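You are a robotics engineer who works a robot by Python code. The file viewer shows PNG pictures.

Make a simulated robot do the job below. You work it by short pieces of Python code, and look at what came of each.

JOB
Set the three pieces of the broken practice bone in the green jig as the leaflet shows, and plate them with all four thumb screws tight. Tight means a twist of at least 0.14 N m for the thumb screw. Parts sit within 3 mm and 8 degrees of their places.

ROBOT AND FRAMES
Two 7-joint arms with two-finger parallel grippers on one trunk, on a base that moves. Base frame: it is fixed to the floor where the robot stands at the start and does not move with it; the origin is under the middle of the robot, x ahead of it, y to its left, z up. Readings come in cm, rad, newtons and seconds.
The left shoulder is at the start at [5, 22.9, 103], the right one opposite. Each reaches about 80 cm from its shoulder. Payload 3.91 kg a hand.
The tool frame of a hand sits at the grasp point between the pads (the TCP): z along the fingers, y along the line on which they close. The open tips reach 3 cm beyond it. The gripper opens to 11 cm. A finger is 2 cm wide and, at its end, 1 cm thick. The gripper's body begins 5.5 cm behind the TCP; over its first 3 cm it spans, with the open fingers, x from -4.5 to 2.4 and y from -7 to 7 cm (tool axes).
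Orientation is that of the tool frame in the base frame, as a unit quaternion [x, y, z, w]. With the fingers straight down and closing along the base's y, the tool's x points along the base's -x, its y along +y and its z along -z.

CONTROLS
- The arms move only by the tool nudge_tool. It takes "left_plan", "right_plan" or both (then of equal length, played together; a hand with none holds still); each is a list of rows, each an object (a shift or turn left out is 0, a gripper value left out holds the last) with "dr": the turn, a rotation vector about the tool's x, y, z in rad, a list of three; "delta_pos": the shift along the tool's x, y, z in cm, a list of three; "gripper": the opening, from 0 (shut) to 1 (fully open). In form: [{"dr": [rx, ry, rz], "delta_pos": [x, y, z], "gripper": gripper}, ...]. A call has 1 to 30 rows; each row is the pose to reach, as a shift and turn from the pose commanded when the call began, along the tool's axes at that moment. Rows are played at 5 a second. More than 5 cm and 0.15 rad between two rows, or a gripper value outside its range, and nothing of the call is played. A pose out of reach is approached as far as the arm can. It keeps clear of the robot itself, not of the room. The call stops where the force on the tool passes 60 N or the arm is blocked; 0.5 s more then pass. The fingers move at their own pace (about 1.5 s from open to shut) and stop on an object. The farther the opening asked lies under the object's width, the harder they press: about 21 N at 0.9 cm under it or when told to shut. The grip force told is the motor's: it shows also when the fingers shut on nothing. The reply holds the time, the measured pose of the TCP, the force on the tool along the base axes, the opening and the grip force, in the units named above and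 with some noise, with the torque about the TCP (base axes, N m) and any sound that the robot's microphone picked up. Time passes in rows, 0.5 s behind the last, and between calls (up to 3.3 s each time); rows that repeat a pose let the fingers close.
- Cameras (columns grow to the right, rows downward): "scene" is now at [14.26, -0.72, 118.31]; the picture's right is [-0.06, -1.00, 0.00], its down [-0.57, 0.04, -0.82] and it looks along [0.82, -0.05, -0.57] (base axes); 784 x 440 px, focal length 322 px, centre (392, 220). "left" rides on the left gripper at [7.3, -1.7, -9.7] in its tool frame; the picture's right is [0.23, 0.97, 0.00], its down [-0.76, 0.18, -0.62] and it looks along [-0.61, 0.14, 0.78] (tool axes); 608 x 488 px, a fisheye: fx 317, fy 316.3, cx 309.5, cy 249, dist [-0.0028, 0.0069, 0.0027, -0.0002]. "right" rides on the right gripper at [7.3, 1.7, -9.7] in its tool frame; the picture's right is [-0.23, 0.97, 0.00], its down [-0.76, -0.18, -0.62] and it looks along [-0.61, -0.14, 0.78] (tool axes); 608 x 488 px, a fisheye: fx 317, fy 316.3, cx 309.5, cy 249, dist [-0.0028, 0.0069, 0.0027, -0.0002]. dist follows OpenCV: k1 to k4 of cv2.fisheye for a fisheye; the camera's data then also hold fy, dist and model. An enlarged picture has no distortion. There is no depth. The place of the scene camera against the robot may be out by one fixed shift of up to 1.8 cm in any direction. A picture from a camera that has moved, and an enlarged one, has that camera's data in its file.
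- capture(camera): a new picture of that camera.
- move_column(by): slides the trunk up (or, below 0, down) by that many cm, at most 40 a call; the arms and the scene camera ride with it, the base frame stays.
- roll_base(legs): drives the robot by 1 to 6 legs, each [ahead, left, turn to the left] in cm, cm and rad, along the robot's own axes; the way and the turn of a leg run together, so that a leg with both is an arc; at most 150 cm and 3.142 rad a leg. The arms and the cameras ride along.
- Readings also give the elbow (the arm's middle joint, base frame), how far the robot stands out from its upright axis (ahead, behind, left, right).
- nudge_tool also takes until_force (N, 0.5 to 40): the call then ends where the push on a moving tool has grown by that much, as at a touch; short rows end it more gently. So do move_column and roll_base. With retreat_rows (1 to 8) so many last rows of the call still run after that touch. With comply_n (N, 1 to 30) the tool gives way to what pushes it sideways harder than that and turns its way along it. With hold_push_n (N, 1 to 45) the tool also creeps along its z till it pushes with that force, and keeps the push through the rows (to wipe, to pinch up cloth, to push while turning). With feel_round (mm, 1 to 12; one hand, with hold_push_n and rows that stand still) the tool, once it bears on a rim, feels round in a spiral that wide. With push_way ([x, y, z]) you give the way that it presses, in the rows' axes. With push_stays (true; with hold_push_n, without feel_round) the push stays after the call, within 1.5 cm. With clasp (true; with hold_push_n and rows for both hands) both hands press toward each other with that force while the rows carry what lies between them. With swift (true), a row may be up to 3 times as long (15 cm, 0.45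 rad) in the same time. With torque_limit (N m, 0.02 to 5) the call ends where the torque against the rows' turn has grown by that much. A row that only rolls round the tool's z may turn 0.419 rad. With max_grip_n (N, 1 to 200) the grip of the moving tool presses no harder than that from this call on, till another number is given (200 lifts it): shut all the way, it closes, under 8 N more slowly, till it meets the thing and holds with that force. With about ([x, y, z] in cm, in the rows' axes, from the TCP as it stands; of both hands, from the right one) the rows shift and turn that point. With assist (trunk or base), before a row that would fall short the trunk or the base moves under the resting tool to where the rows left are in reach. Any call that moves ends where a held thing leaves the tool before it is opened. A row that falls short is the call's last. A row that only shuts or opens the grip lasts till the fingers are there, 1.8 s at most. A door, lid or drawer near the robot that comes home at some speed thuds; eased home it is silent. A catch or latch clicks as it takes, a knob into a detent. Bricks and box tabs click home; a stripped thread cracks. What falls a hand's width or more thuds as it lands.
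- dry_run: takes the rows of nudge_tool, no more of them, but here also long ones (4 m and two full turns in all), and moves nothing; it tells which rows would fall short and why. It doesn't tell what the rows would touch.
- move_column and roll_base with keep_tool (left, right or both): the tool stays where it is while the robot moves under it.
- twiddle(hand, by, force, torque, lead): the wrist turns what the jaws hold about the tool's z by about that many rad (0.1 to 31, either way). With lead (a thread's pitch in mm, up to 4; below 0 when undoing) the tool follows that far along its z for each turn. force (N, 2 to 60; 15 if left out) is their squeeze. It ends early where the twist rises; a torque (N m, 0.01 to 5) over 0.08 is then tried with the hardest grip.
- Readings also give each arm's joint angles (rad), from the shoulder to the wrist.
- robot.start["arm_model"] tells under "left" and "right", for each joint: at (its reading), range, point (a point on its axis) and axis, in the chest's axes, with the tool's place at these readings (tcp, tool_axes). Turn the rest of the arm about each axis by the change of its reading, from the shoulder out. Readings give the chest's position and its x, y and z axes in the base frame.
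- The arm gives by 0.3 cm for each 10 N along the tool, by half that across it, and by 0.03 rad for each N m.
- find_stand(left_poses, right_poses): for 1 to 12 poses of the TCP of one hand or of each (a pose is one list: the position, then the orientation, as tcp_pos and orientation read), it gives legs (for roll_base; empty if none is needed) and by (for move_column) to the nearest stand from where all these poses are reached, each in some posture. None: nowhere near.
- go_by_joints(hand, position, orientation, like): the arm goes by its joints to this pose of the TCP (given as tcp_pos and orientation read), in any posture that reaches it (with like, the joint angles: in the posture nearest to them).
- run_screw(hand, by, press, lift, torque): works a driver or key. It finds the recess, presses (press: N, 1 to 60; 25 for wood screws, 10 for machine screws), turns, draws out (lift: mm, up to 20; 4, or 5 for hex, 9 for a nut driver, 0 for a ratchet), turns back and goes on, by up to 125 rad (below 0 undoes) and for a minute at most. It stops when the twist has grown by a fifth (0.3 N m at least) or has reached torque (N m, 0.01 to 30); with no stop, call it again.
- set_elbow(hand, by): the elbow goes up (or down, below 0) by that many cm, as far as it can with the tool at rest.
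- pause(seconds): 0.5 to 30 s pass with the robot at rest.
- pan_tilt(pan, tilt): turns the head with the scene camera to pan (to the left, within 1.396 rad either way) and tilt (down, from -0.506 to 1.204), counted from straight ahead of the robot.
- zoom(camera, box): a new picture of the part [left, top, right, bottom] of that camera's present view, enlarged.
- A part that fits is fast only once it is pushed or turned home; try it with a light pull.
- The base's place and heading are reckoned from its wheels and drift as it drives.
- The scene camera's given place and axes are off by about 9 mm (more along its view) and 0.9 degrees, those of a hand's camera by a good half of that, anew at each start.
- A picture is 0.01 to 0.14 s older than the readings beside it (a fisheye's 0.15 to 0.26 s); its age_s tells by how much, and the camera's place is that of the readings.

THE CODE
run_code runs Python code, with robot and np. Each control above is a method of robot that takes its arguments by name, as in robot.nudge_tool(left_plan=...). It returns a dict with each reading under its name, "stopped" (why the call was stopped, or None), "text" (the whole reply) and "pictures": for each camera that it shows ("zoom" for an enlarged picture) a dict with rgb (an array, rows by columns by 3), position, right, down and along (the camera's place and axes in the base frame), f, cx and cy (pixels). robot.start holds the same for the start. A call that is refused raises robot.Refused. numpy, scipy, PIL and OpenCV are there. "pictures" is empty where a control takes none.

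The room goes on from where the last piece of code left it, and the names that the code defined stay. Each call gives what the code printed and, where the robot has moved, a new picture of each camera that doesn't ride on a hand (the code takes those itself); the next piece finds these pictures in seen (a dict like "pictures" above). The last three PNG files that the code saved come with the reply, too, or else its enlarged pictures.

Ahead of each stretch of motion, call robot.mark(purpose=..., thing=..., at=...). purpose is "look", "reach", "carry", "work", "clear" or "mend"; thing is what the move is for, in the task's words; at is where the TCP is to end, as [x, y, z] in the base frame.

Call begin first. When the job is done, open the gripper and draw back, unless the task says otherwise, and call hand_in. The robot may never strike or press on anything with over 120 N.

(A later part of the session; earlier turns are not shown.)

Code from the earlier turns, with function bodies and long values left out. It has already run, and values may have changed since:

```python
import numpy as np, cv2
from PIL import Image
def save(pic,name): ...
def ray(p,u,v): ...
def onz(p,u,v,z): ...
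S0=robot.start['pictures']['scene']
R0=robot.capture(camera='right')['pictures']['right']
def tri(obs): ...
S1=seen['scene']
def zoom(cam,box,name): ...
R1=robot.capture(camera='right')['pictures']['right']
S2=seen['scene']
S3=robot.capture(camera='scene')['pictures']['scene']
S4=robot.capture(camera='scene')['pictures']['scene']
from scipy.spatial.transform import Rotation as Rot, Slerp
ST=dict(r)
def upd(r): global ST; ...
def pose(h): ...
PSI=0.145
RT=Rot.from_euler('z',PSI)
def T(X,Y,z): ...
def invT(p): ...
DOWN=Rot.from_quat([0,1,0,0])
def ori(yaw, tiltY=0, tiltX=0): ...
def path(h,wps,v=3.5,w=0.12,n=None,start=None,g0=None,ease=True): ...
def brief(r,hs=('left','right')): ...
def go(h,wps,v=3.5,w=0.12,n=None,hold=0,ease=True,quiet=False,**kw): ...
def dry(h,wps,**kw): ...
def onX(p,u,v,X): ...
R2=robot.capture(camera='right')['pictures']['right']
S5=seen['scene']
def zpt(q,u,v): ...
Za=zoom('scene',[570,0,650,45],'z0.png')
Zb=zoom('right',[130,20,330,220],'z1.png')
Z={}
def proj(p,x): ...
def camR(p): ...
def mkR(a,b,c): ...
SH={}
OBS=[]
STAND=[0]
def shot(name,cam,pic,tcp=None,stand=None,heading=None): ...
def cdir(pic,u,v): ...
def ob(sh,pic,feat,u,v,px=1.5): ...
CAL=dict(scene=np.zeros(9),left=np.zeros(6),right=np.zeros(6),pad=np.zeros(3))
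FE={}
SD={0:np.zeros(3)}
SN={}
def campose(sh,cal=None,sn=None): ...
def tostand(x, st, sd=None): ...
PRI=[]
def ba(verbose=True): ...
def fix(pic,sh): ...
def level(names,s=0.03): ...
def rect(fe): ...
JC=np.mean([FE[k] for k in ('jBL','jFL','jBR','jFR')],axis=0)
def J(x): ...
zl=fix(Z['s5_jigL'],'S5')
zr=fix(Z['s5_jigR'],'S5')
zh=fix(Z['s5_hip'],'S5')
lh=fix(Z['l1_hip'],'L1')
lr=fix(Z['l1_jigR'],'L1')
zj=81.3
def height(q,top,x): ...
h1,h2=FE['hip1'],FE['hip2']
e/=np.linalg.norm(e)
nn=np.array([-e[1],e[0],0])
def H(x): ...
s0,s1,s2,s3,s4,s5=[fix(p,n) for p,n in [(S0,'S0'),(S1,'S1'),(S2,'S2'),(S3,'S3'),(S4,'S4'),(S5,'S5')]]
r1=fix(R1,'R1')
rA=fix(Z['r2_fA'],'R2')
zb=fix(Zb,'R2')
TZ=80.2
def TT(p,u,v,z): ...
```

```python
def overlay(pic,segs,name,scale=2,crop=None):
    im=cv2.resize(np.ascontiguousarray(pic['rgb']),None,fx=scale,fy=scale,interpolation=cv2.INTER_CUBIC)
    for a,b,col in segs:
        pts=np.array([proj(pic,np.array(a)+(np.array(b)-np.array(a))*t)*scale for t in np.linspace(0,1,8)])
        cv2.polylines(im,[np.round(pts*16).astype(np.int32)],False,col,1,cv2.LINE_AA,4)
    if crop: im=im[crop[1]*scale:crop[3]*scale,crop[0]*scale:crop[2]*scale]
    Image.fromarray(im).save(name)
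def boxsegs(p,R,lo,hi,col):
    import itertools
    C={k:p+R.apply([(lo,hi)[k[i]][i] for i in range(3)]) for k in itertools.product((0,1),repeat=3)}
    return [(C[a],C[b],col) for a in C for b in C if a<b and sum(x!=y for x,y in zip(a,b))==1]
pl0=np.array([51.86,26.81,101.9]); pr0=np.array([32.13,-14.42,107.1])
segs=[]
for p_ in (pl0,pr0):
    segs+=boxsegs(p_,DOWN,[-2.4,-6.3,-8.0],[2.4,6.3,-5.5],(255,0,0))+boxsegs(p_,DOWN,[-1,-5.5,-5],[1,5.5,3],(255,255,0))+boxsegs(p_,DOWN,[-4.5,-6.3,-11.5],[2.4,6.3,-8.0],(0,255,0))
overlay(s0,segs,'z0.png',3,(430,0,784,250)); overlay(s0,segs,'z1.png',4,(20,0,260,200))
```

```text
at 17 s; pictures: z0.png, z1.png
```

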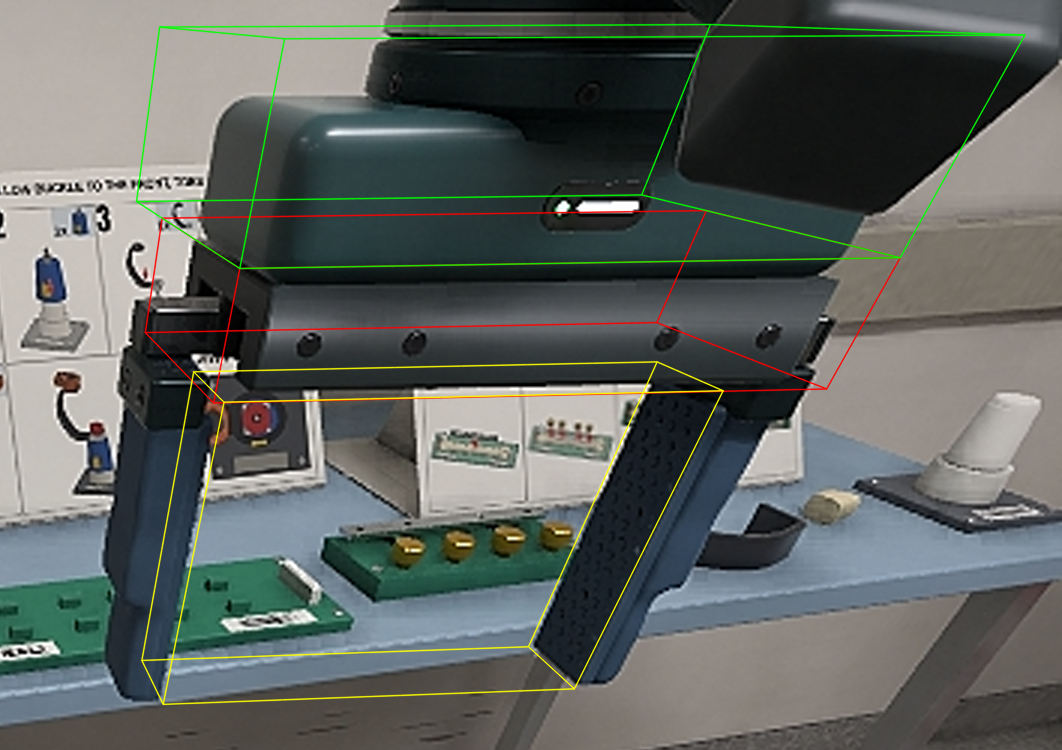

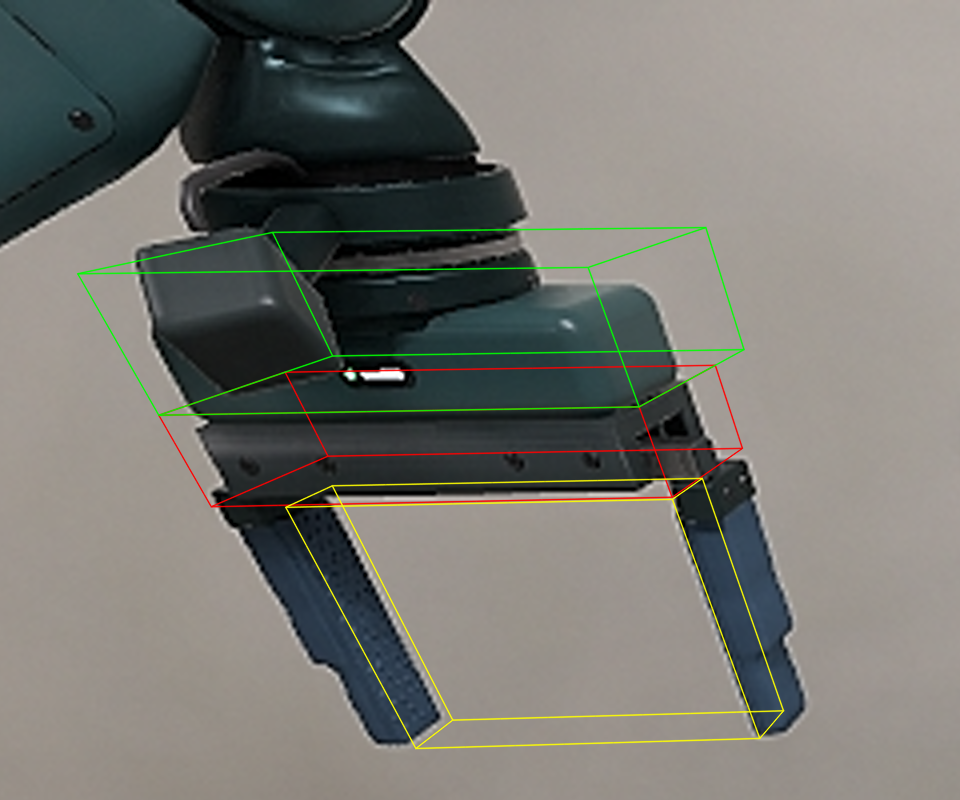

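```python
Image.fromarray(R0['rgb']).crop((220,0,500,70)).resize((280*4,70*4),Image.BICUBIC).save('z0.png')
shot('R0','right',R0,tcp=[32.13,-14.42,107.1],heading=0.0); r0=fix(R0,'R0')
for z in (0,8,15): print(z,[onz(r0,u,v,z).round(1) for u,v in [(272,22),(318,16),(405,3),(445,0)]])
AM=robot.start['arm_model']
def fk(h,q):
    m=AM[h]; Rm=np.eye(3); t=np.zeros(3); pts=[];axs=[]
    for i in range(7):
        pt=Rm@np.array(m['point'][i])+t; ax=Rm@np.array(m['axis'][i]); ax/=np.linalg.norm(ax); pts.append(pt);axs.append(ax)
        Ri=Rot.from_rotvec(ax*(q[i]-m['at'][i])).as_matrix(); Rm=Ri@Rm; t=Ri@(t-pt)+pt
    return np.array(pts),np.array(axs),Rm@np.array(m['tcp'])+t,Rm@np.array(m['tool_axes']).T
def chest():
    return np.array(ST['chest position']),np.array(ST['chest axes']).T
pts,axs,tc,Rt=fk('right',ST['right_joint angles']); c,Rc=chest()
print((pts@Rc.T+c).round(1),(Rc@tc+c).round(2),ST['right_tcp_pos'],Rot.from_matrix(Rc@Rt).as_quat().round(3))
print(np.linalg.norm(pts[3]-pts[1]),np.linalg.norm(pts[5]-pts[3]),np.linalg.norm(pts[5]-pts[1]))
print('robot in table frame',invT(c).round(1), ST['robot x, y, heading'][2]-PSI)
def ik_path(h,q,poses):
    # least-change IK in the chest frame
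    lo,hi=np.array(AM[h]['range']).T; q=np.array(q,float); out=[]
    for p_,R_ in poses:
        for it in range(40):
            pts,axs,tc,Rt=fk(h,q); e=np.r_[(p_-tc)/30,Rot.from_matrix(R_@Rt.T).as_rotvec()]
            if np.linalg.norm(e)<1e-4: break
            Jm=np.vstack([np.cross(axs,tc-pts).T/30,axs.T]); dq=Jm.T@np.linalg.solve(Jm@Jm.T+1e-3*np.eye(6),e); q=np.clip(q+np.clip(dq,-.2,.2),lo,hi)
        out.append((q.copy(),np.linalg.norm(e)))
    return out
```

```text
0 [array([ 17.6, -24.3,   0. ]), array([19.2, -8.8,  0. ]), array([18.7, 21.7,  0. ]), array([18.2, 36.7,  0. ])]
8 [array([ 18.1, -23.5,   8. ]), array([19.6, -9.1,  8. ]), array([19.1, 19.3,  8. ]), array([18.7, 33.3,  8. ])]
15 [array([ 18.5, -22.9,  15. ]), array([19.9, -9.3, 15. ]), array([19.5, 17.2, 15. ]), array([19.1, 30.3, 15. ])]
[[ 43.1 -56.8 103. ]
 [ 44.  -63.2 103. ]
 [ 52.1 -62.9 107.4]
 [ 71.2 -60.1 117.7]
 [ 79.8 -59.9 122.4]
 [ 97.3 -55.4 131.8]
 [101.  -54.8 127.8]] [110.03 -53.48 117.88] [109.97, -53.52, 117.9] [0.607 0.706 0.276 0.238]
31.064998002346474 30.066373784310482 61.10293093047837
robot in table frame [-32.6 -43.1 103. ] -0.005999999999999978
at 17 s; pictures: z0.png
```

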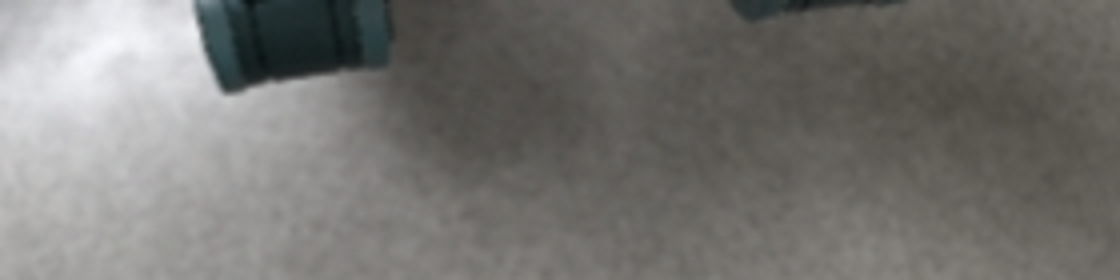

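```python
HD=np.radians(75); RS=np.array([-12,-148,0.]); GAM=np.radians(42); RHO=np.radians(9)
Rk=ori(PSI-np.pi/2,RHO,GAM)   # world orientation for the knee grasp
def to_chest(pT,Rw,RS=RS,HD=HD,zc=103):
    Rz=Rot.from_euler('z',-HD); return Rz.apply(np.array(pT)-RS)-[0,0,zc], (Rz*RT.inv()*Rw).as_matrix()
pc,Rc_=to_chest([36,-116,102],Rk); print(pc)
c,Rc=chest(); p_wait=c+Rc@pc; R_wait=Rot.from_matrix(Rc@Rc_); print(invT(p_wait))
Rm=Slerp([0,1],Rot.concatenate([pose('right')[1],R_wait]))(0.5)
wr=[(T(21,-73,115),Rm,0.5),(p_wait,R_wait,0.5)]
dry('right',wr)
def sim(h,rows,q,p0,R0_,c,Rc):
    return ik_path(h,q,[(Rc.T@(p0+R0_.apply(x['delta_pos'])-c),Rc.T@(R0_*Rot.from_rotvec(x['dr'])).as_matrix()) for x in rows])
o=sim('right',path('right',wr),ST['right_joint angles'],*pose('right'),c,Rc); q=o[-1][0]; print(q.round(2),o[-1][1])
for pT in np.vstack([np.linspace([36,-116,102],[39.5,-103,96],4),np.linspace([39.5,-103,96],[41.1,-89.3,82.8],5)[1:]]):
    q,e=ik_path('right',q,[to_chest(pT,Rk)])[0]; pts=fk('right',q)[0]
    W=Rot.from_euler('z',HD).apply(pts)+RS+[0,0,103]; print(pT.round(1),q.round(2),round(e,4),'elbow',W[3].round(0),'wrist',W[5].round(0))
hy=np.arctan2(e_[1],e_[0]) if False else np.arctan2(*(FE['hip2']-FE['hip1'])[1::-1]); print(hy)
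ev=np.array([np.cos(hy),np.sin(hy),0]); g=FE['hip2']-2.6*ev
wl=[(g+[1,0,12],ori(hy),0.6),(np.r_[g[:2],89.0],ori(hy),0.5)]
dry('left',wl)
```

```text
[ 43.33294061 -38.08223022  -1.        ]
[ 10.42415581 -81.55696361 102.04380822]
14 every row is in reach
[ 2.18  1.56 -1.71  2.14 -1.67  1.31  0.28] 7.008502344227484e-07
[  36. -116.  102.] [ 2.18  1.56 -1.71  2.14 -1.67  1.31  0.28] 0.0 elbow [  42. -155.  104.] wrist [  34. -129.  116.]
[  37.2 -111.7  100. ] [ 2.11  1.46 -1.78  2.02 -1.72  1.18  0.28] 0.0 elbow [  42. -152.  105.] wrist [  35. -124.  114.]
[  38.3 -107.3   98. ] [ 2.05  1.34 -1.82  1.88 -1.75  1.07  0.28] 0.0 elbow [  42. -149.  107.] wrist [  36. -120.  112.]
[  39.5 -103.    96. ] [ 1.98  1.22 -1.86  1.72 -1.75  0.97  0.25] 0.0 elbow [  42. -145.  107.] wrist [  37. -116.  110.]
[ 39.9 -99.6  92.7] [ 1.89  1.13 -1.89  1.6  -1.76  0.86  0.25] 0.0 elbow [  41. -142.  107.] wrist [  38. -112.  107.]
[ 40.3 -96.2  89.4] [ 1.81  1.02 -1.9   1.45 -1.75  0.76  0.24] 0.0 elbow [  40. -139.  107.] wrist [  38. -109.  103.]
[ 40.7 -92.7  86.1] [ 1.71  0.9  -1.91  1.27 -1.7   0.67  0.18] 0.0 elbow [  39. -135.  105.] wrist [  38. -105.  100.]
[ 41.1 -89.3  82.8] [ 1.61  0.76 -1.88  1.04 -1.6   0.61  0.06] 0.0 elbow [  37. -131.  103.] wrist [  39. -102.   97.]
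0.182901725470074
7 every row is in reach
at 17 s; pictures: scene
```

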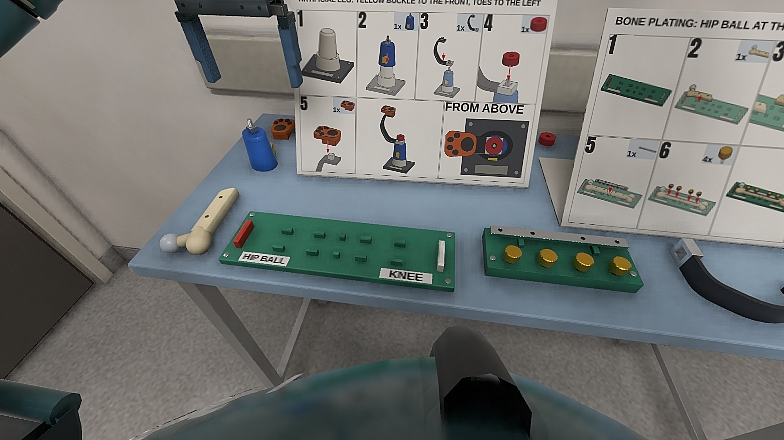

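```python
def go2(wl,wr,hold=0,**kw):
    n=max(len(path('left',wl)),len(path('right',wr)))
    a=path('left',wl,n=n); b=path('right',wr,n=n)
    r=upd(robot.nudge_tool(left_plan=a+[a[-1]]*hold,right_plan=b+[b[-1]]*hold,**kw)); brief(r); return r
def mark(purpose,thing,at): robot.mark(purpose=purpose,thing=thing,at=[round(float(x),1) for x in at])
mark('reach','hip piece of the practice bone',np.r_[g[:2],83.7])
r=go2(wl,wr)
L2=robot.capture(camera='left')['pictures']['left']; save(L2,'left.png'); shot('L2','left',L2)
Z['l2']=zoom('left',[200,20,440,260],'z0.png')
R3=robot.capture(camera='right')['pictures']['right']; save(R3,'right.png'); shot('R3','right',R3)
print(SH['L2']['d'],SH['R3']['d'])
```

```text
stopped: None t 20.8
left pos [73.4, -0.43, 88.91] q [-0.09, 0.996, 0.001, 0.001] F [0.4, 0.1, -0.1] T [-0.03, -0.04, 0.02] w 5.45 gf 0.0 j [1.7, 1.218, -1.567, 1.852, 1.646, -1.674, 0.682] elb [46.39, 11.8, 104.69]
right pos [84.01, -72.81, 101.78] q [0.905, 0.21, 0.369, 0.003] F [0.0, -0.2, 0.3] T [0.03, -0.04, 0.02] w 5.45 gf 0.1 j [2.175, 1.562, -1.709, 2.143, -1.681, 1.299, 0.291] elb [49.99, -93.49, 103.96]
  > left joints allow a turn about the tool's z of: [3.665, -2.269]
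  > right joints allow a turn about the tool's z of: [2.618, -3.142]
[-0.05  0.02 -0.04] [0.09 0.14 0.36]
at 21 s; pictures: scene, left.png, z0.png, right.png
```

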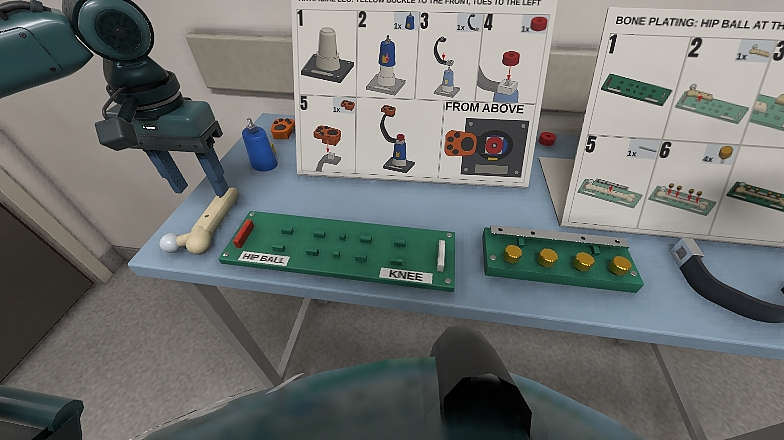

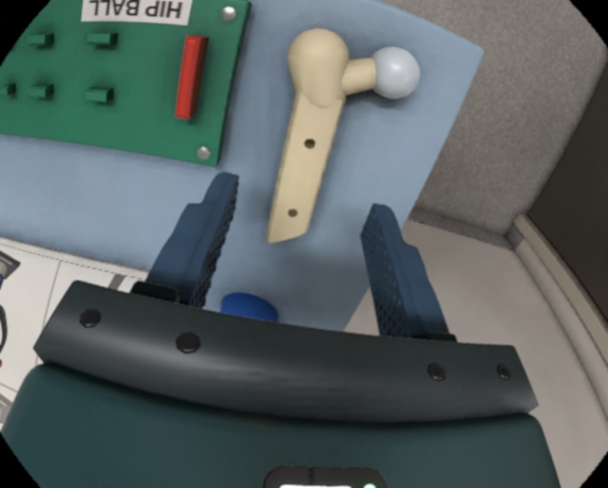

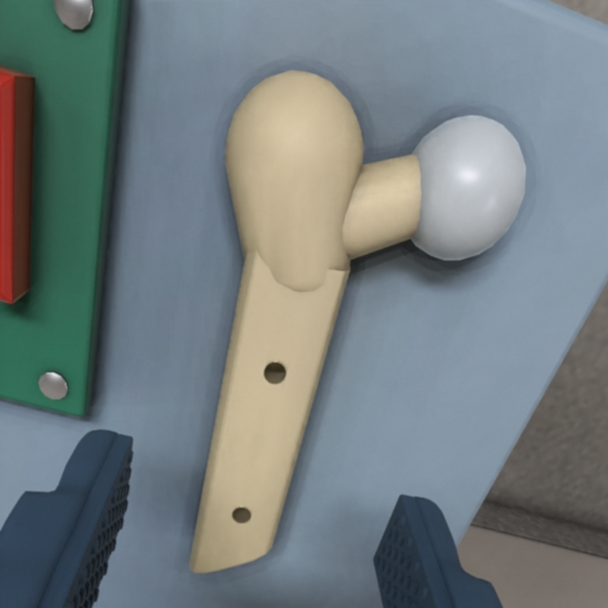

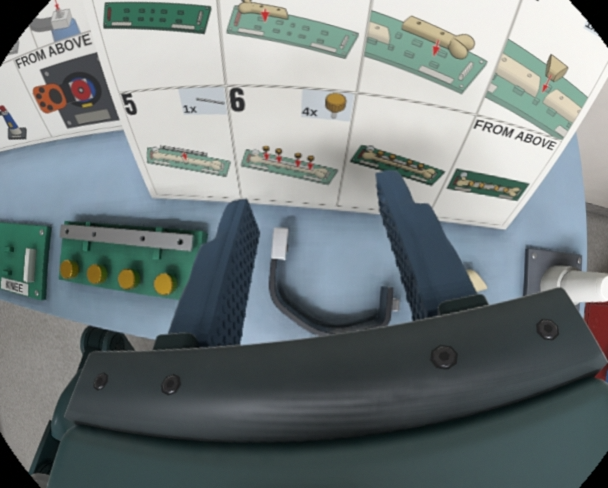

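```python
ob('L2',Z['l2'],'hip1',275,372.5);ob('L2',Z['l2'],'hip2',241.5,515);ob('L2',Z['l2'],'jBL',52.5,385.5);ob('L2',Z['l2'],'jFL',74,11,2)
for sx,sy,u,v in [(1,-1,133,437),(1,1,400,494),(-1,1,373,560)]: ob('L2',Z['l2'],('pad','L2',sx,sy,5.47),u,v,1.5)
Z['r3_a']=zoom('right',[0,195,210,320],'z0.png')
Z['r3_l']=zoom('right',[440,150,540,215],'z1.png')
Z['s6_l']=zoom('scene',[130,140,266,216],'z2.png')
print({k:np.round(Z['s6_l'][k]-S5[k],3) for k in ('position','along')})
```

```text
{'position': array([ 0.  , -0.01, -0.06]), 'along': array([0., 0., 0.])}
at 21 s; pictures: z0.png, z1.png, z2.png
```

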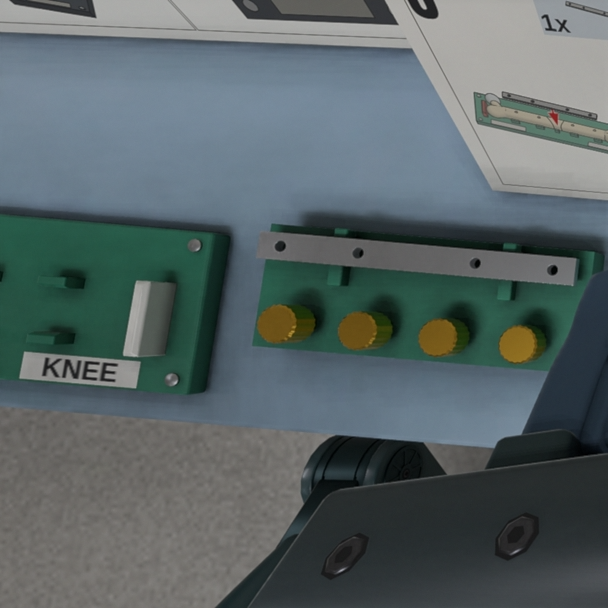

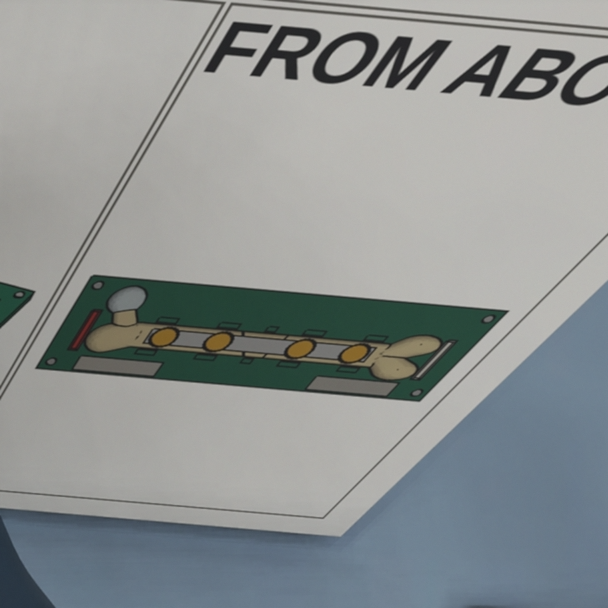

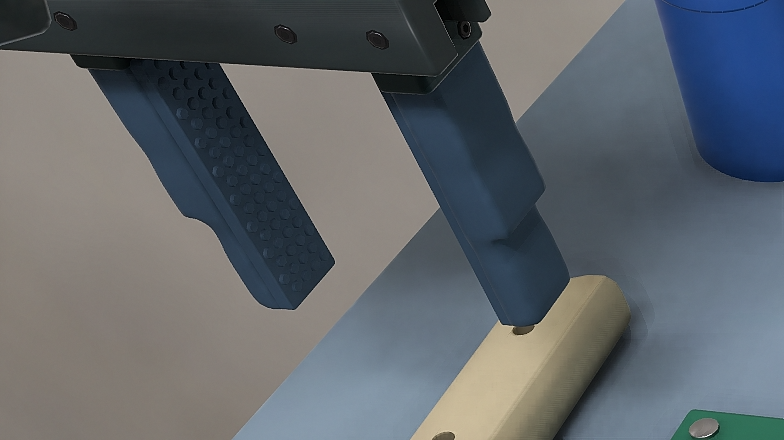

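```python
shot('S6','scene',Z['s6_l'])
for sx,sy,u,v in [(1,1,293.5,311),(-1,1,336,263),(1,-1,501,326)]: ob('S6',Z['s6_l'],('pad','L2',sx,sy,5.47),u,v,1.5)
ob('S6',Z['s6_l'],'jBL',704,428)
for f,u,v in [('jBR',194,245),('jFR',171.5,380),('pl1',280,246),('pl2',358,253),('pl3',475,263),('pl4',552.5,270)]: ob('R3',Z['r3_a'],f,u,v,1)
ba()
print({k:v.round(3) for k,v in SN.items()})
hy=np.arctan2(*(FE['hip2']-FE['hip1'])[1::-1]); ev=np.array([np.cos(hy),np.sin(hy),0]); g=FE['hip2']-2.6*ev
print(hy,g,campose('L2')[2][0],pose('left')[0])
l2=fix(Z['l2'],'L2'); h2=FE['hip2']; e=ev; nn=np.array([-e[1],e[0],0]); zt=h2[2]
print('end',H(onz(l2,295,71,82)),'sides',[H(onz(l2,u,v,zt-1.0)) for u,v in [(245,256),(349,272),(191,565),(272,548)]],'top',[H(onz(l2,u,v,zt)) for u,v in [(257,252),(200,573),(266,556)]],'ball',H(onz(l2,468,188,82.3)))
```

```text
cost 55.7 n 65
scene [-0.052  0.197 -1.012  0.004 -0.006 -0.002 -1.598 -0.017  0.399]
left [ 0.05   0.238  0.111  0.001  0.002 -0.002]
right [-0.163 -0.409  0.5   -0.008  0.01  -0.006]
pad [-0.024  0.075 -0.03 ]
hip1 [71.58 -0.9  82.5 ] [ 8.55 -8.42 82.5 ] [0.07 0.07 0.11]
hip2 [ 7.599e+01 -8.000e-02  8.249e+01] [13.04 -8.25 82.49] [0.08 0.07 0.11]
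jBL [74.81 -6.34 81.4 ] [ 10.96 -14.28  81.4 ] [0.07 0.07 0.09]
jBR [ 79.3  -37.17  81.41] [ 10.95 -45.43  81.41] [0.08 0.06 0.09]
jFL [66.74 -7.51 81.4 ] [  2.8  -14.27  81.4 ] [0.07 0.07 0.09]
jFR [ 71.21 -38.34  81.4 ] [  2.78 -45.42  81.4 ] [0.07 0.07 0.1 ]
lf2TL [101.78 -51.32 106.54] [ 31.15 -62.68 106.54] [0.12 0.08 0.13]
pl1 [ 80.62 -44.04  83.29] [ 11.26 -52.42  83.29] [0.08 0.07 0.11]
pl2 [ 81.25 -48.5   83.3 ] [ 11.24 -56.92  83.3 ] [0.08 0.07 0.11]
pl3 [ 82.25 -55.23  83.29] [ 11.26 -63.73  83.29] [0.08 0.07 0.11]
pl4 [ 82.9  -59.7   83.29] [ 11.26 -68.24  83.29] [0.08 0.07 0.11]
red [111.87 -52.03  81.85] [ 41.03 -64.84  81.85] [0.22 0.14 0.3 ]
sc1 [ 76.46 -45.78  84.12] [  6.9  -53.54  84.12] [0.1  0.07 0.15]
sc2 [ 77.09 -50.24  84.13] [  6.87 -58.04  84.13] [0.1  0.07 0.15]
sc3 [ 77.73 -54.68  84.12] [  6.86 -62.53  84.12] [0.1  0.08 0.15]
sc4 [ 78.38 -59.12  84.12] [  6.86 -67.02  84.12] [0.11 0.09 0.15]
tL [ 76.09 -43.6   82.21] [  6.85 -51.32  82.21] [0.1  0.07 0.15]
tR [ 78.7  -61.41  82.21] [  6.85 -69.33  82.21] [0.11 0.1  0.15]
worst mm [('L2', ('pad', 'L2', 1, -1, 5.47), 2.55), ('L2', ('pad', 'L2', -1, 1, 5.47), 2.15), ('L2', ('pad', 'L2', 1, 1, 5.47), 2.04), ('L2', 'jFL', 0.76), ('S6', ('pad', 'L2', 1, -1, 5.47), 0.72), ('R3', 'jFR', 0.64)]
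{'L1': array([-0.003,  0.044, -0.003,  0.   ,  0.   , -0.   ]), 'R1': array([ 0.05 ,  0.014, -0.021, -0.   , -0.   ,  0.   ]), 'R2': array([-0.002, -0.008,  0.002, -0.   ,  0.   ,  0.   ]), 'S5': array([-0.003,  0.002,  0.001,  0.   , -0.   ,  0.   ]), 'L2': array([-0.017, -0.005,  0.066, -0.   ,  0.   , -0.   ]), 'R3': array([-0.017, -0.043, -0.045, -0.001,  0.   ,  0.   ]), 'S6': array([-0.   , -0.002, -0.   ,  0.   ,  0.   ,  0.   ])}
0.18398126356403044 [73.43770502 -0.5514091  82.49351163] [73.35650708 -0.42649406 88.95719729] [73.4  -0.43 88.91]
end [-10.49  -0.97  82.  ] sides [array([-6.81, -1.3 , 81.49]), array([-7.05,  1.32, 81.49]), array([ 3.01, -1.22, 81.49]), array([ 1.67,  1.35, 81.49])] top [array([-7.14, -1.04, 82.49]), array([ 2.5 , -0.88, 82.49]), array([ 1.33,  1.08, 82.49])] ball [-9.42  3.27 82.3 ]
at 21 s; pictures: none, as the robot has not moved
```

```python
def intool(sh,pic,u,v,zt=2.97,ts=None):
    q=fix(pic,sh); tp,tR=campose(ts or sh)[2]; o=tR.inv().apply(q['position']-tp); d=tR.inv().apply(ray(q,u,v)); return (o+d*(zt-o[2])/d[2]).round(2)
print([intool('L2',Z['l2'],u,v) for u,v in [(133,437),(400,494),(373,560)]])
print([intool('S6',Z['s6_l'],u,v,ts='L2') for u,v in [(293.5,311),(336,263),(501,326)]])
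print([intool('L1',Z[k],u,v) for k,u,v in [('l1_fA',445,192),('l1_fA',451,372),('l1_fB',198,116),('l1_fB',108,278)]])
print([intool('R2',Z[k],u,v) for k,u,v in [('r2_fA',419,100),('r2_fA',498,295),('r2_fB',89,154)]])
print([intool('R1',R1,u,v) for u,v in [(191,212),(207,242),(439,165),(438,197)]])
print([intool('R3',R3,u,v) for u,v in [(247,199),(260,233),(376,173)]])
```

```text
[array([ 0.97, -3.12,  2.97]), array([0.96, 3.08, 2.97]), array([-0.99,  3.09,  2.97])]
[array([0.97, 2.84, 2.97]), array([-0.97,  2.81,  2.97]), array([ 0.97, -2.77,  2.97])]
[array([ 0.97, -5.62,  2.97]), array([-0.96, -5.61,  2.97]), array([0.98, 5.59, 2.97]), array([-0.97,  5.57,  2.97])]
[array([ 0.97, -2.86,  2.97]), array([-0.96, -2.84,  2.97]), array([0.96, 2.85, 2.97])]
[array([ 0.95, -5.75,  2.97]), array([-0.91, -5.7 ,  2.97]), array([0.89, 5.74, 2.97]), array([-0.76,  5.69,  2.97])]
[array([ 0.93, -2.88,  2.97]), array([-1.  , -2.88,  2.97]), array([0.97, 2.88, 2.97])]
at 21 s; pictures: none, as the robot has not moved
```

```python
Z['l2b']=zoom('left',[200,20,440,260],'z0.png')
print(Z['l2b']['position'],Z['l2']['position'],Z['r3_a']['position'],R3['position'])
for h in('left','right'):
    pts,axs,tc,Rt=fk(h,ST[h+'_joint angles']); c,Rc=chest(); print((Rc@tc+c).round(2),ST[h+'_tcp_pos'])
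print(robot.capture(camera='scene')['text'])
```

```text
[66.44 -3.4  98.53] [66.44 -3.4  98.53] [ 82.94 -72.89 114.33] [ 82.94 -72.89 114.33]
[73.43 -0.55 88.99] [73.4, -0.43, 88.91]
[ 84.03 -72.91 101.94] [84.01, -72.81, 101.78]
taken
at 21 s; pictures: z0.png
```

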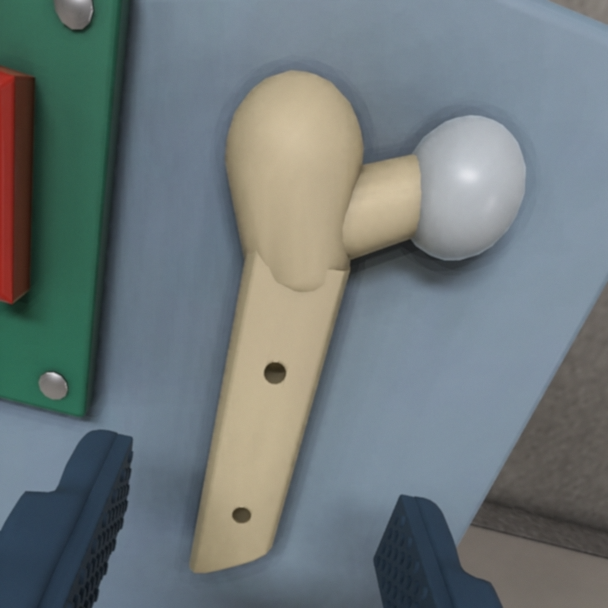

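```python
OBS[:]=[o for o in OBS if not (o[0]=='L2' and isinstance(o[1],tuple))]
ba(False)
hy=np.arctan2(*(FE['hip2']-FE['hip1'])[1::-1]); ev=np.array([np.cos(hy),np.sin(hy),0]); g=FE['hip2']-2.6*ev
print({k:CAL[k].round(3) for k in CAL},g,hy)
def best(h,sh):
    tp,tR=campose(sh)[2]; return tp,tR
def gofrom(h,start,wps,v=3.5,w=0.12,n=None,hold=0,extra=(),ease=True,**kw):
    rows=path(h,wps,v,w,n,start=start,ease=ease); last=dict(rows[-1]); rows+=[last]*hold
    for gq in extra: rows.append({**last,'gripper':gq})
    r=upd(robot.nudge_tool(**{h+'_plan':rows},**kw)); brief(r,(h,)); return r
r=gofrom('left',best('left','L2'),[(np.r_[g[:2],83.7],ori(hy),0.42)],v=1.5,extra=[0.0,0.0])
L3=robot.capture(camera='left')['pictures']['left']; shot('L3','left',L3); save(L3,'left.png')
Z['l3']=zoom('left',[190,20,450,280],'z0.png')
```

```text
{'scene': array([-5.300e-02,  2.010e-01, -9.840e-01,  4.000e-03, -5.000e-03,
       -1.000e-03, -1.584e+00, -1.200e-02,  3.710e-01]), 'left': array([ 0.043,  0.265,  0.14 , -0.   ,  0.002, -0.002]), 'right': array([-0.244, -0.41 ,  0.629, -0.008,  0.01 , -0.006]), 'pad': array([-0.033,  0.032, -0.031])} [73.48437239 -0.53844613 82.44426922] 0.18375418612436034
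stopped: None t 23.3
left pos [73.37, -0.44, 83.78] q [-0.091, 0.996, 0.0, -0.002] F [-0.1, -0.4, 0.1] T [0.0, -0.01, 0.04] w 2.53 gf 20.7 j [1.599, 1.22, -1.618, 1.857, 1.578, -1.552, 0.682] elb [46.07, 12.17, 103.42]
  > left joints allow a turn about the tool's z of: [3.665, -2.269]
at 23 s; pictures: scene, left.png, z0.png
```

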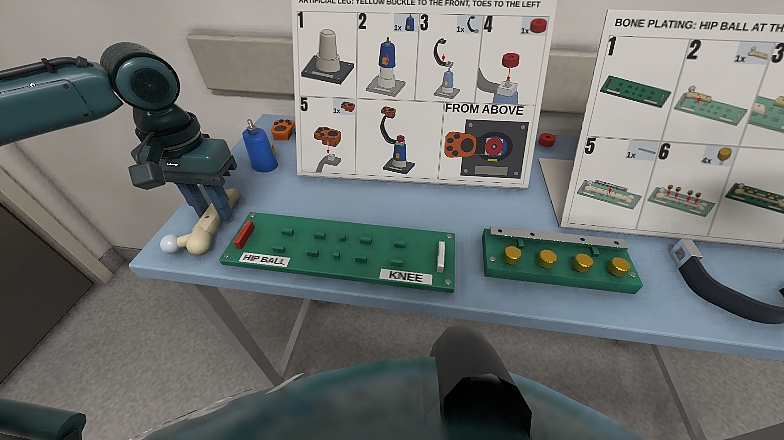

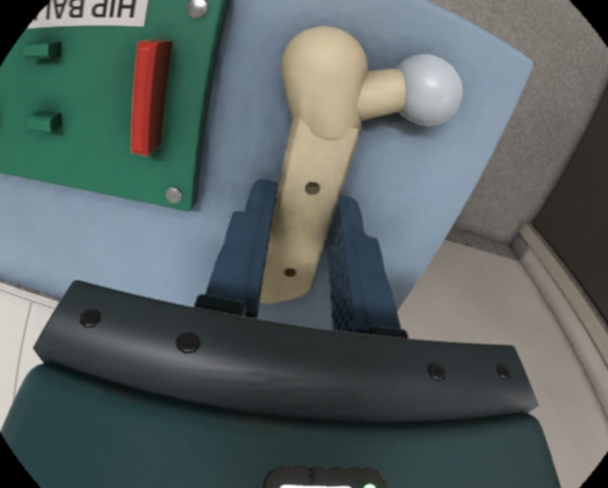

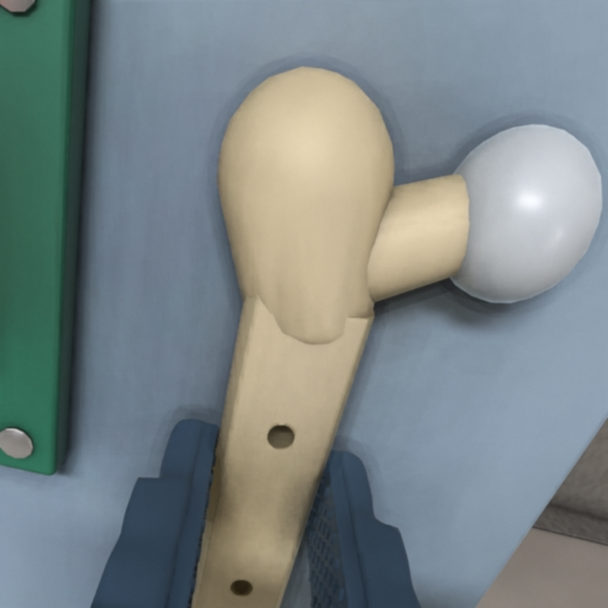

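```python
ob('L3',Z['l3'],'jBL',15.5,443,1.5)
zt=campose('L3')[2][0][2]-FE['hip2'][2]
hA=intool('L3',Z['l3'],281,436.5,zt); hB=intool('L3',Z['l3'],241,587.5,zt); print(hA,hB,np.linalg.norm(hA-hB))
def jigframe():
    global JC,JA
    JC=np.mean([FE[k] for k in ('jBL','jFL','jBR','jFR')],axis=0)
    d=FE['jBL']+FE['jFL']-FE['jBR']-FE['jFR']; JA=np.arctan2(d[1],d[0])-np.pi/2
jigframe(); print(JC,JA)
A0=-0.53
def JW(a,b,z,st=None):
    x=JC+Rot.from_euler('z',JA).apply([a,b,0]); x[2]=z
    return tostand(x,STAND[0] if st is None else st)
def JYAW(): return JA+SD[STAND[0]][2]
def place_pose(hA,hB,WA,WB):
    # tool pose, fingers down, that takes tool points hA,hB to world WA,WB
    dt=DOWN.apply(hB-hA); dw=WB-WA; yaw=np.arctan2(dw[1],dw[0])-np.arctan2(dt[1],dt[0]); yaw=(yaw+np.pi)%(2*np.pi)-np.pi
    R_=ori(yaw); return (WA+WB)/2-R_.apply((hA+hB)/2),R_,yaw
ZJ=JC[2]-0.08; ZB=ZJ+2.25
pp,Rp,yw=place_pose(hA,hB,JW(A0,7.9,ZB),JW(A0,3.4,ZB)); print(pp,invT(pp),yw)
p0,R0_=best('left','L3')
wps=[(p0+[0,-0.3,3.5],ori(hy-0.05)),((p0+pp)/2+[0,0,6.5],ori((hy+yw)/2)),(pp+[0,0,2.6],Rp)]
mark('carry','hip piece to the green jig',pp)
r=gofrom('left',(p0,R0_),wps,v=2.5,w=0.125,hold=1)
L4=robot.capture(camera='left')['pictures']['left']; shot('L4','left',L4); save(L4,'left.png')
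Z['l4']=zoom('left',[170,10,460,300],'z0.png')
Z['s7']=zoom('scene',[205,195,375,290],'z1.png'); shot('S7','scene',Z['s7'])
```

```text
[ 1.84 -0.01  1.34] [-2.67 -0.    1.34] 4.5100110864608745
[ 73.05734663 -22.33385547  81.3474906 ] 0.1440961761899744
[ 71.66777798 -16.40698135  84.8574906 ] [  6.39873634 -23.78111154  84.8574906 ] -1.4289174418714545
stopped: stopped in row 16 (left hand): the held thing left the tool; the commanded pose is now the measured one t 26.9
left pos [71.93, -15.34, 88.65] q [0.602, 0.798, 0.001, 0.0] F [-0.7, 1.2, 0.4] T [0.01, 0.01, 0.01] w 0.0 gf 16.1 j [1.67, 0.944, -1.539, 2.072, 1.672, -1.641, -0.297] elb [53.9, 8.59, 105.15]
  > left joints allow a turn about the tool's z of: [2.618, -3.316]
  > heard: thud
  > stopped in row 16 (left hand): the held thing left the tool; the commanded pose is now the measured one
at 27 s; pictures: scene, left.png, z0.png, z1.png
```

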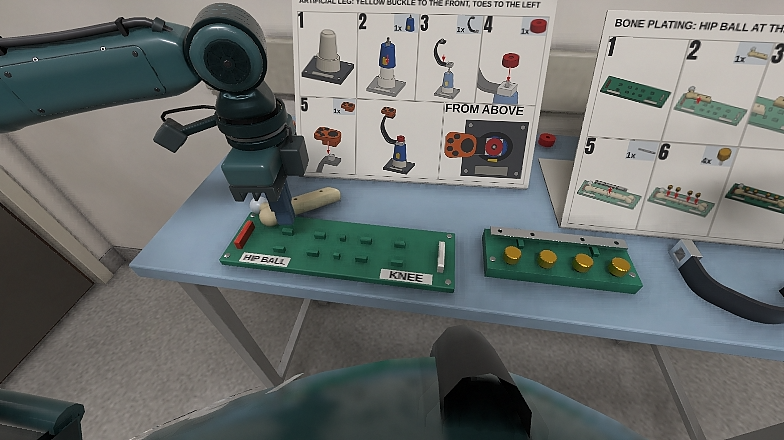

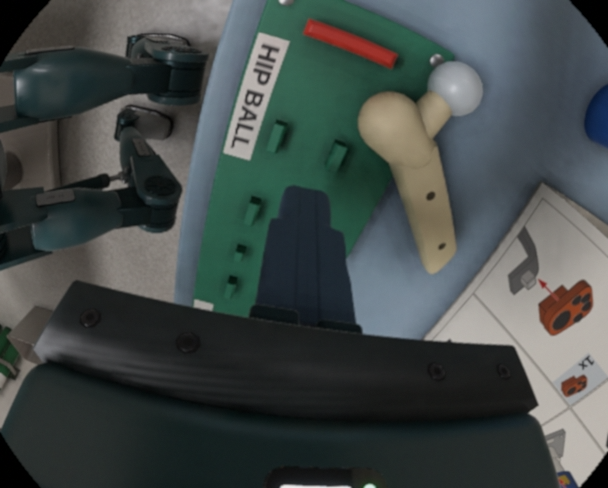

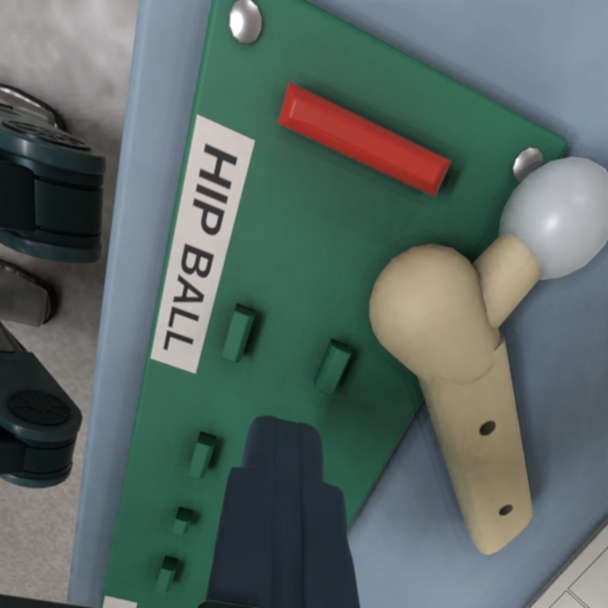

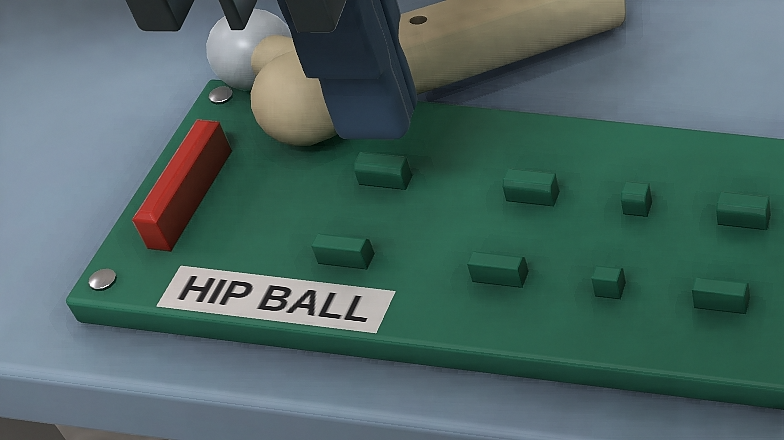

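```python
Z['l4b']=zoom('left',[345,45,505,285],'z0.png')
Z['s7b']=zoom('scene',[235,170,365,243],'z1.png')
print(Z['l4b']['position'],L4['position'],Z['l4b']['f'])
Z['l4c']=zoom('left',[0,0,230,300],'z2.png')
```

```text
[68.3  -8.81 98.18] [68.3  -8.81 98.18] 594.8
at 27 s; pictures: z0.png, z1.png, z2.png
```

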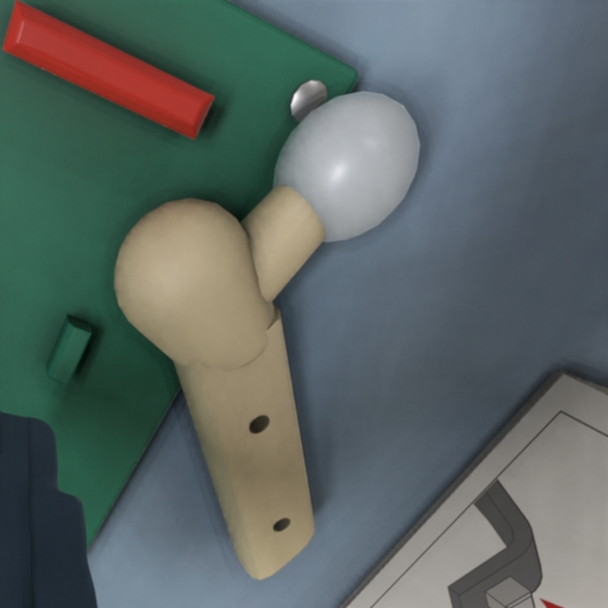

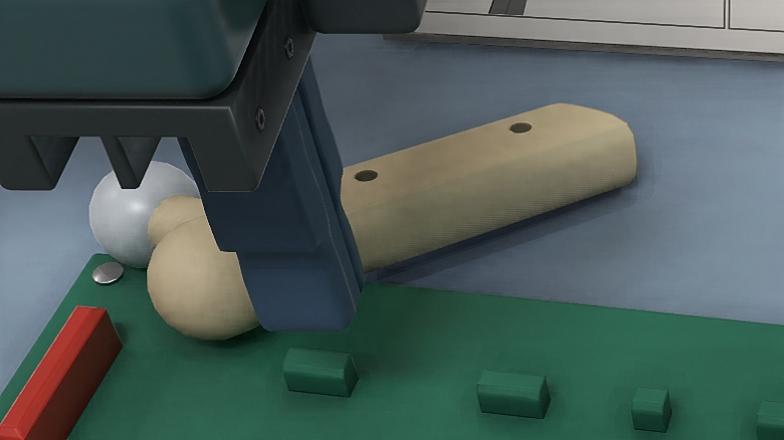

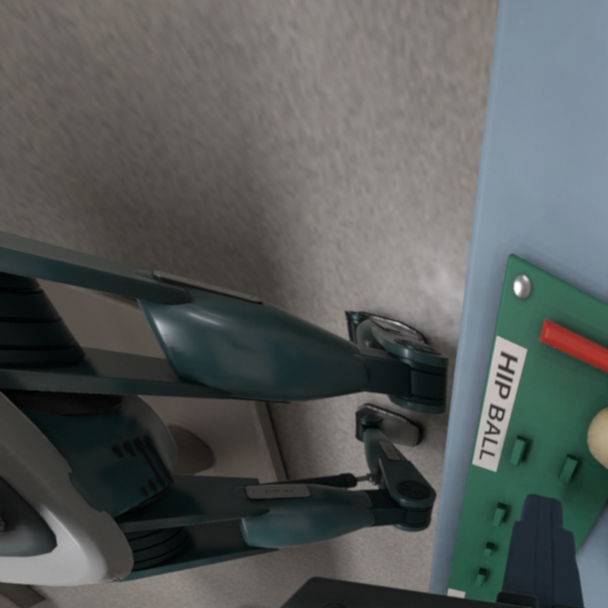

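```python
ob('L4',Z['l4'],'jFL',246,21,2); ob('L4',Z['l4b'],'jBL',309,101,3); ob('S7',Z['s7'],'jFL',102.5,279); ob('S7',Z['s7'],'jBL',220.5,94)
ob('L4',Z['l4b'],'hipA',259,424);ob('L4',Z['l4b'],'hipB',282,524.5);ob('S7',Z['s7b'],'hipA',366,175.5);ob('S7',Z['s7b'],'hipB',520.5,127.5)
print(SH['L4']['d'])
ba(False); print(SN['L4'].round(3),[(k,FE[k].round(2),J(FE[k])) for k in ('hipA','hipB')],np.linalg.norm(FE['hipA']-FE['hipB']))
def sphere_dir(q,pts):
    D=np.array([ray(q,u,v) for u,v in pts]); a=np.linalg.lstsq(D,np.ones(len(D)),rcond=None)[0]; n=np.linalg.norm(a); return a/n,np.arccos(min(1,1/n))
def tri_rays(rs):
    A=np.zeros((3,3));b=np.zeros(3)
    for o,d in rs: M=np.eye(3)-np.outer(d,d);A+=M;b+=M@o
    return np.linalg.solve(A,b)
l4=fix(Z['l4b'],'L4'); s7=fix(Z['s7b'],'S7'); l3=fix(Z['l3'],'L3'); l2=fix(Z['l2'],'L2'); zh=fix(Z['s5_hip'],'S5')
d1,a1=sphere_dir(l4,[(365,92),(420,145),(400,205),(335,241),(275,175),(300,122)]); d2,a2=sphere_dir(s7,[(89,215),(110,172),(150,161),(190,178),(110,256),(135,266)])
B1=tri_rays([(l4['position'],d1),(s7['position'],d2)]); print('ball now',B1.round(2),np.linalg.norm(B1-l4['position'])*np.sin(a1),np.linalg.norm(B1-s7['position'])*np.sin(a2))
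d1,a1=sphere_dir(l2,[(472,115),(525,180),(455,260),(510,232),(430,135),(420,247)]); d2,a2=sphere_dir(zh,[(172,357),(238,298),(235,411),(195,315),(190,392),(285,390)])
B0=tri_rays([(l2['position'],d1),(zh['position'],d2)]); print('ball before',H(B0),np.linalg.norm(B0-l2['position'])*np.sin(a1),np.linalg.norm(B0-zh['position'])*np.sin(a2))
P0=np.array([FE['hip1'],FE['hip2'],B0]); P1=np.array([FE['hipA'],FE['hipB'],B1])
Rd,rs=Rot.align_vectors(P1-P1.mean(0),P0-P0.mean(0)); print(rs, 'up',Rd.apply([0,0,1]).round(3),'axis',Rd.apply(ev).round(3),'side',Rd.apply(nn).round(3))
def HP(s,n,dz): return Rd.apply(FE['hip2']+s*ev+n*nn+[0,0,dz]-P0.mean(0))+P1.mean(0)
for s in (-4,-5,-5.5,-6):
    print(s,J(HP(s,0,-1.1)),'front side',J(HP(s,-1.3,-1.1)),'finger out',J(HP(s-1,-3,-1.1)))
print('table', J(onz(s7,625,187,80.2)),J(HP(2.9,-1,-2.1)))
```

```text
[ 0.04  0.   -0.15]
[ 0.043 -0.05  -0.039 -0.     0.    -0.   ] [('hipA', array([ 78.44, -12.44,  83.27]), array([ 6.76,  9.01, 83.27])), ('hipB', array([ 82.18, -15.02,  82.54]), array([10.08,  5.92, 82.54]))] 4.598868021998376
ball now [76.21 -6.9  82.34] 1.4615446699058119 1.4291609580805567
ball before [-9.23  3.5  81.24] 1.429698284418401 1.398077222123766
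0.09370737215125081 up [0.208 0.029 0.978] axis [ 0.811 -0.563 -0.156] side [ 0.546  0.826 -0.141]
-4 [ 6.91  8.67 82.1 ] front side [ 6.06  7.71 82.28] finger out [ 4.21  7.13 82.68]
-5 [ 6.19  9.34 82.25] front side [ 5.33  8.38 82.44] finger out [ 3.49  7.8  82.83]
-5.5 [ 5.83  9.68 82.33] front side [ 4.97  8.72 82.52] finger out [ 3.13  8.14 82.91]
-6 [ 5.47 10.02 82.41] front side [ 4.61  9.06 82.59] finger out [ 2.77  8.48 82.99]
table [10.55  3.36 80.2 ] [11.02  3.28 80.19]
at 27 s; pictures: none, as the robot has not moved
```

```python
ax=Rd.apply(ev); sd_=Rd.apply(nn); up=Rd.apply([0,0,1])
Rg=mkR(-ax,sd_,-up); pg=HP(-5.4,0,1.05); print(pg,Rg.as_quat())
mark('mend','hip piece of the practice bone',pg)
p0,R0_=best('left','L4')
r=gofrom('left',(p0,R0_),[(pg+up*4.6,Rg,0.42)],v=1.6,w=0.11,hold=2)
L5=robot.capture(camera='left')['pictures']['left']; shot('L5','left',L5)
Z['l5']=zoom('left',[190,40,450,300],'z0.png')
ob('L5',Z['l5'],'dummy',0,0) if False else None
l5=fix(Z['l5'],'L5'); print([proj(l5,FE[k]).round(1) for k in ('hipA','hipB','jBL')])
```

```text
[ 77.95756428 -11.90414817  84.41918263] [ 0.29171015  0.9506367  -0.04484018 -0.09583529]
stopped: None t 29.0
left pos [78.86, -11.53, 88.8] q [0.291, 0.951, -0.044, -0.096] F [0.2, 0.2, -0.9] T [0.01, 0.02, 0.0] w 4.66 gf 0.1 j [1.679, 0.785, -1.59, 1.581, 1.801, -1.773, 0.089] elb [57.9, 5.73, 105.45]
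  > left joints allow a turn about the tool's z of: [2.967, -2.967]
[array([249.8, 403.5]), array([222.2, 520.4]), array([422.4, 189.6])]
at 29 s; pictures: scene, z0.png
```

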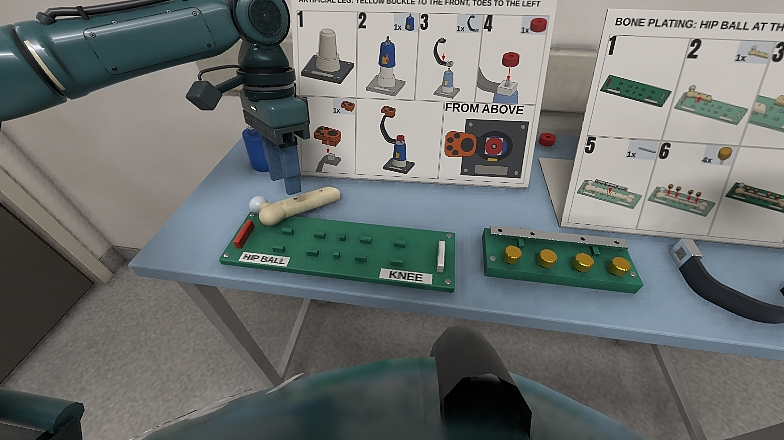

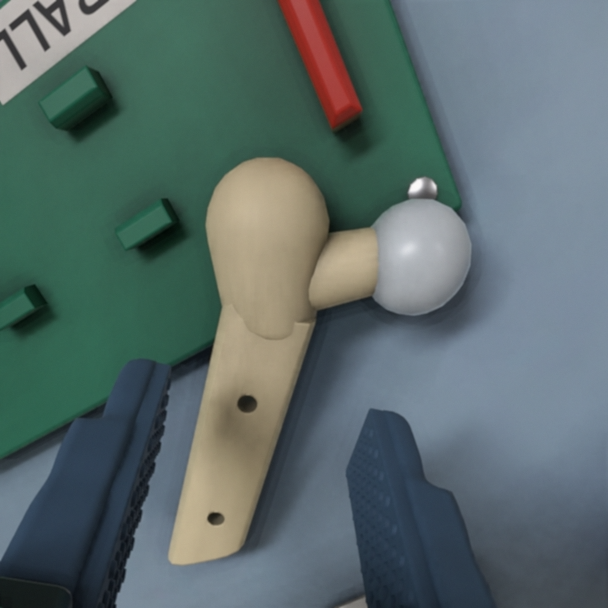

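```python
ob('L5',Z['l5'],'hipA',247,403.5);ob('L5',Z['l5'],'hipB',215.5,518.5);ob('L5',Z['l5'],'jBL',423,190,2)
Z['s8']=zoom('scene',[235,165,365,238],'z0.png'); shot('S8','scene',Z['s8'])
ba(False); print([(k,FE[k].round(2)) for k in ('hipA','hipB','hip1','hip2')],np.linalg.norm(FE['hipA']-FE['hipB']))
l5=fix(Z['l5'],'L5'); l4=fix(Z['l4b'],'L4'); s7=fix(Z['s7b'],'S7')
d1,a1=sphere_dir(l5,[(420,198),(471,255),(415,315),(380,222),(378,298),(455,297)]); d2,a2=sphere_dir(s7,[(89,215),(110,172),(150,161),(190,178),(110,256),(135,266)])
B1=tri_rays([(l5['position'],d1),(s7['position'],d2)]); print('ball now',B1.round(2),np.linalg.norm(B1-l5['position'])*np.sin(a1),np.linalg.norm(B1-s7['position'])*np.sin(a2))
```

```text
[('hipA', array([ 78.41, -12.47,  83.31])), ('hipB', array([ 82.03, -15.09,  82.67])), ('hip1', array([71.62, -0.84, 82.43])), ('hip2', array([ 7.604e+01, -2.000e-02,  8.243e+01]))] 4.5188824223555875
ball now [76.37 -6.86 82.27] 1.4137345301586883 1.4327709878405839
at 29 s; pictures: z0.png
```

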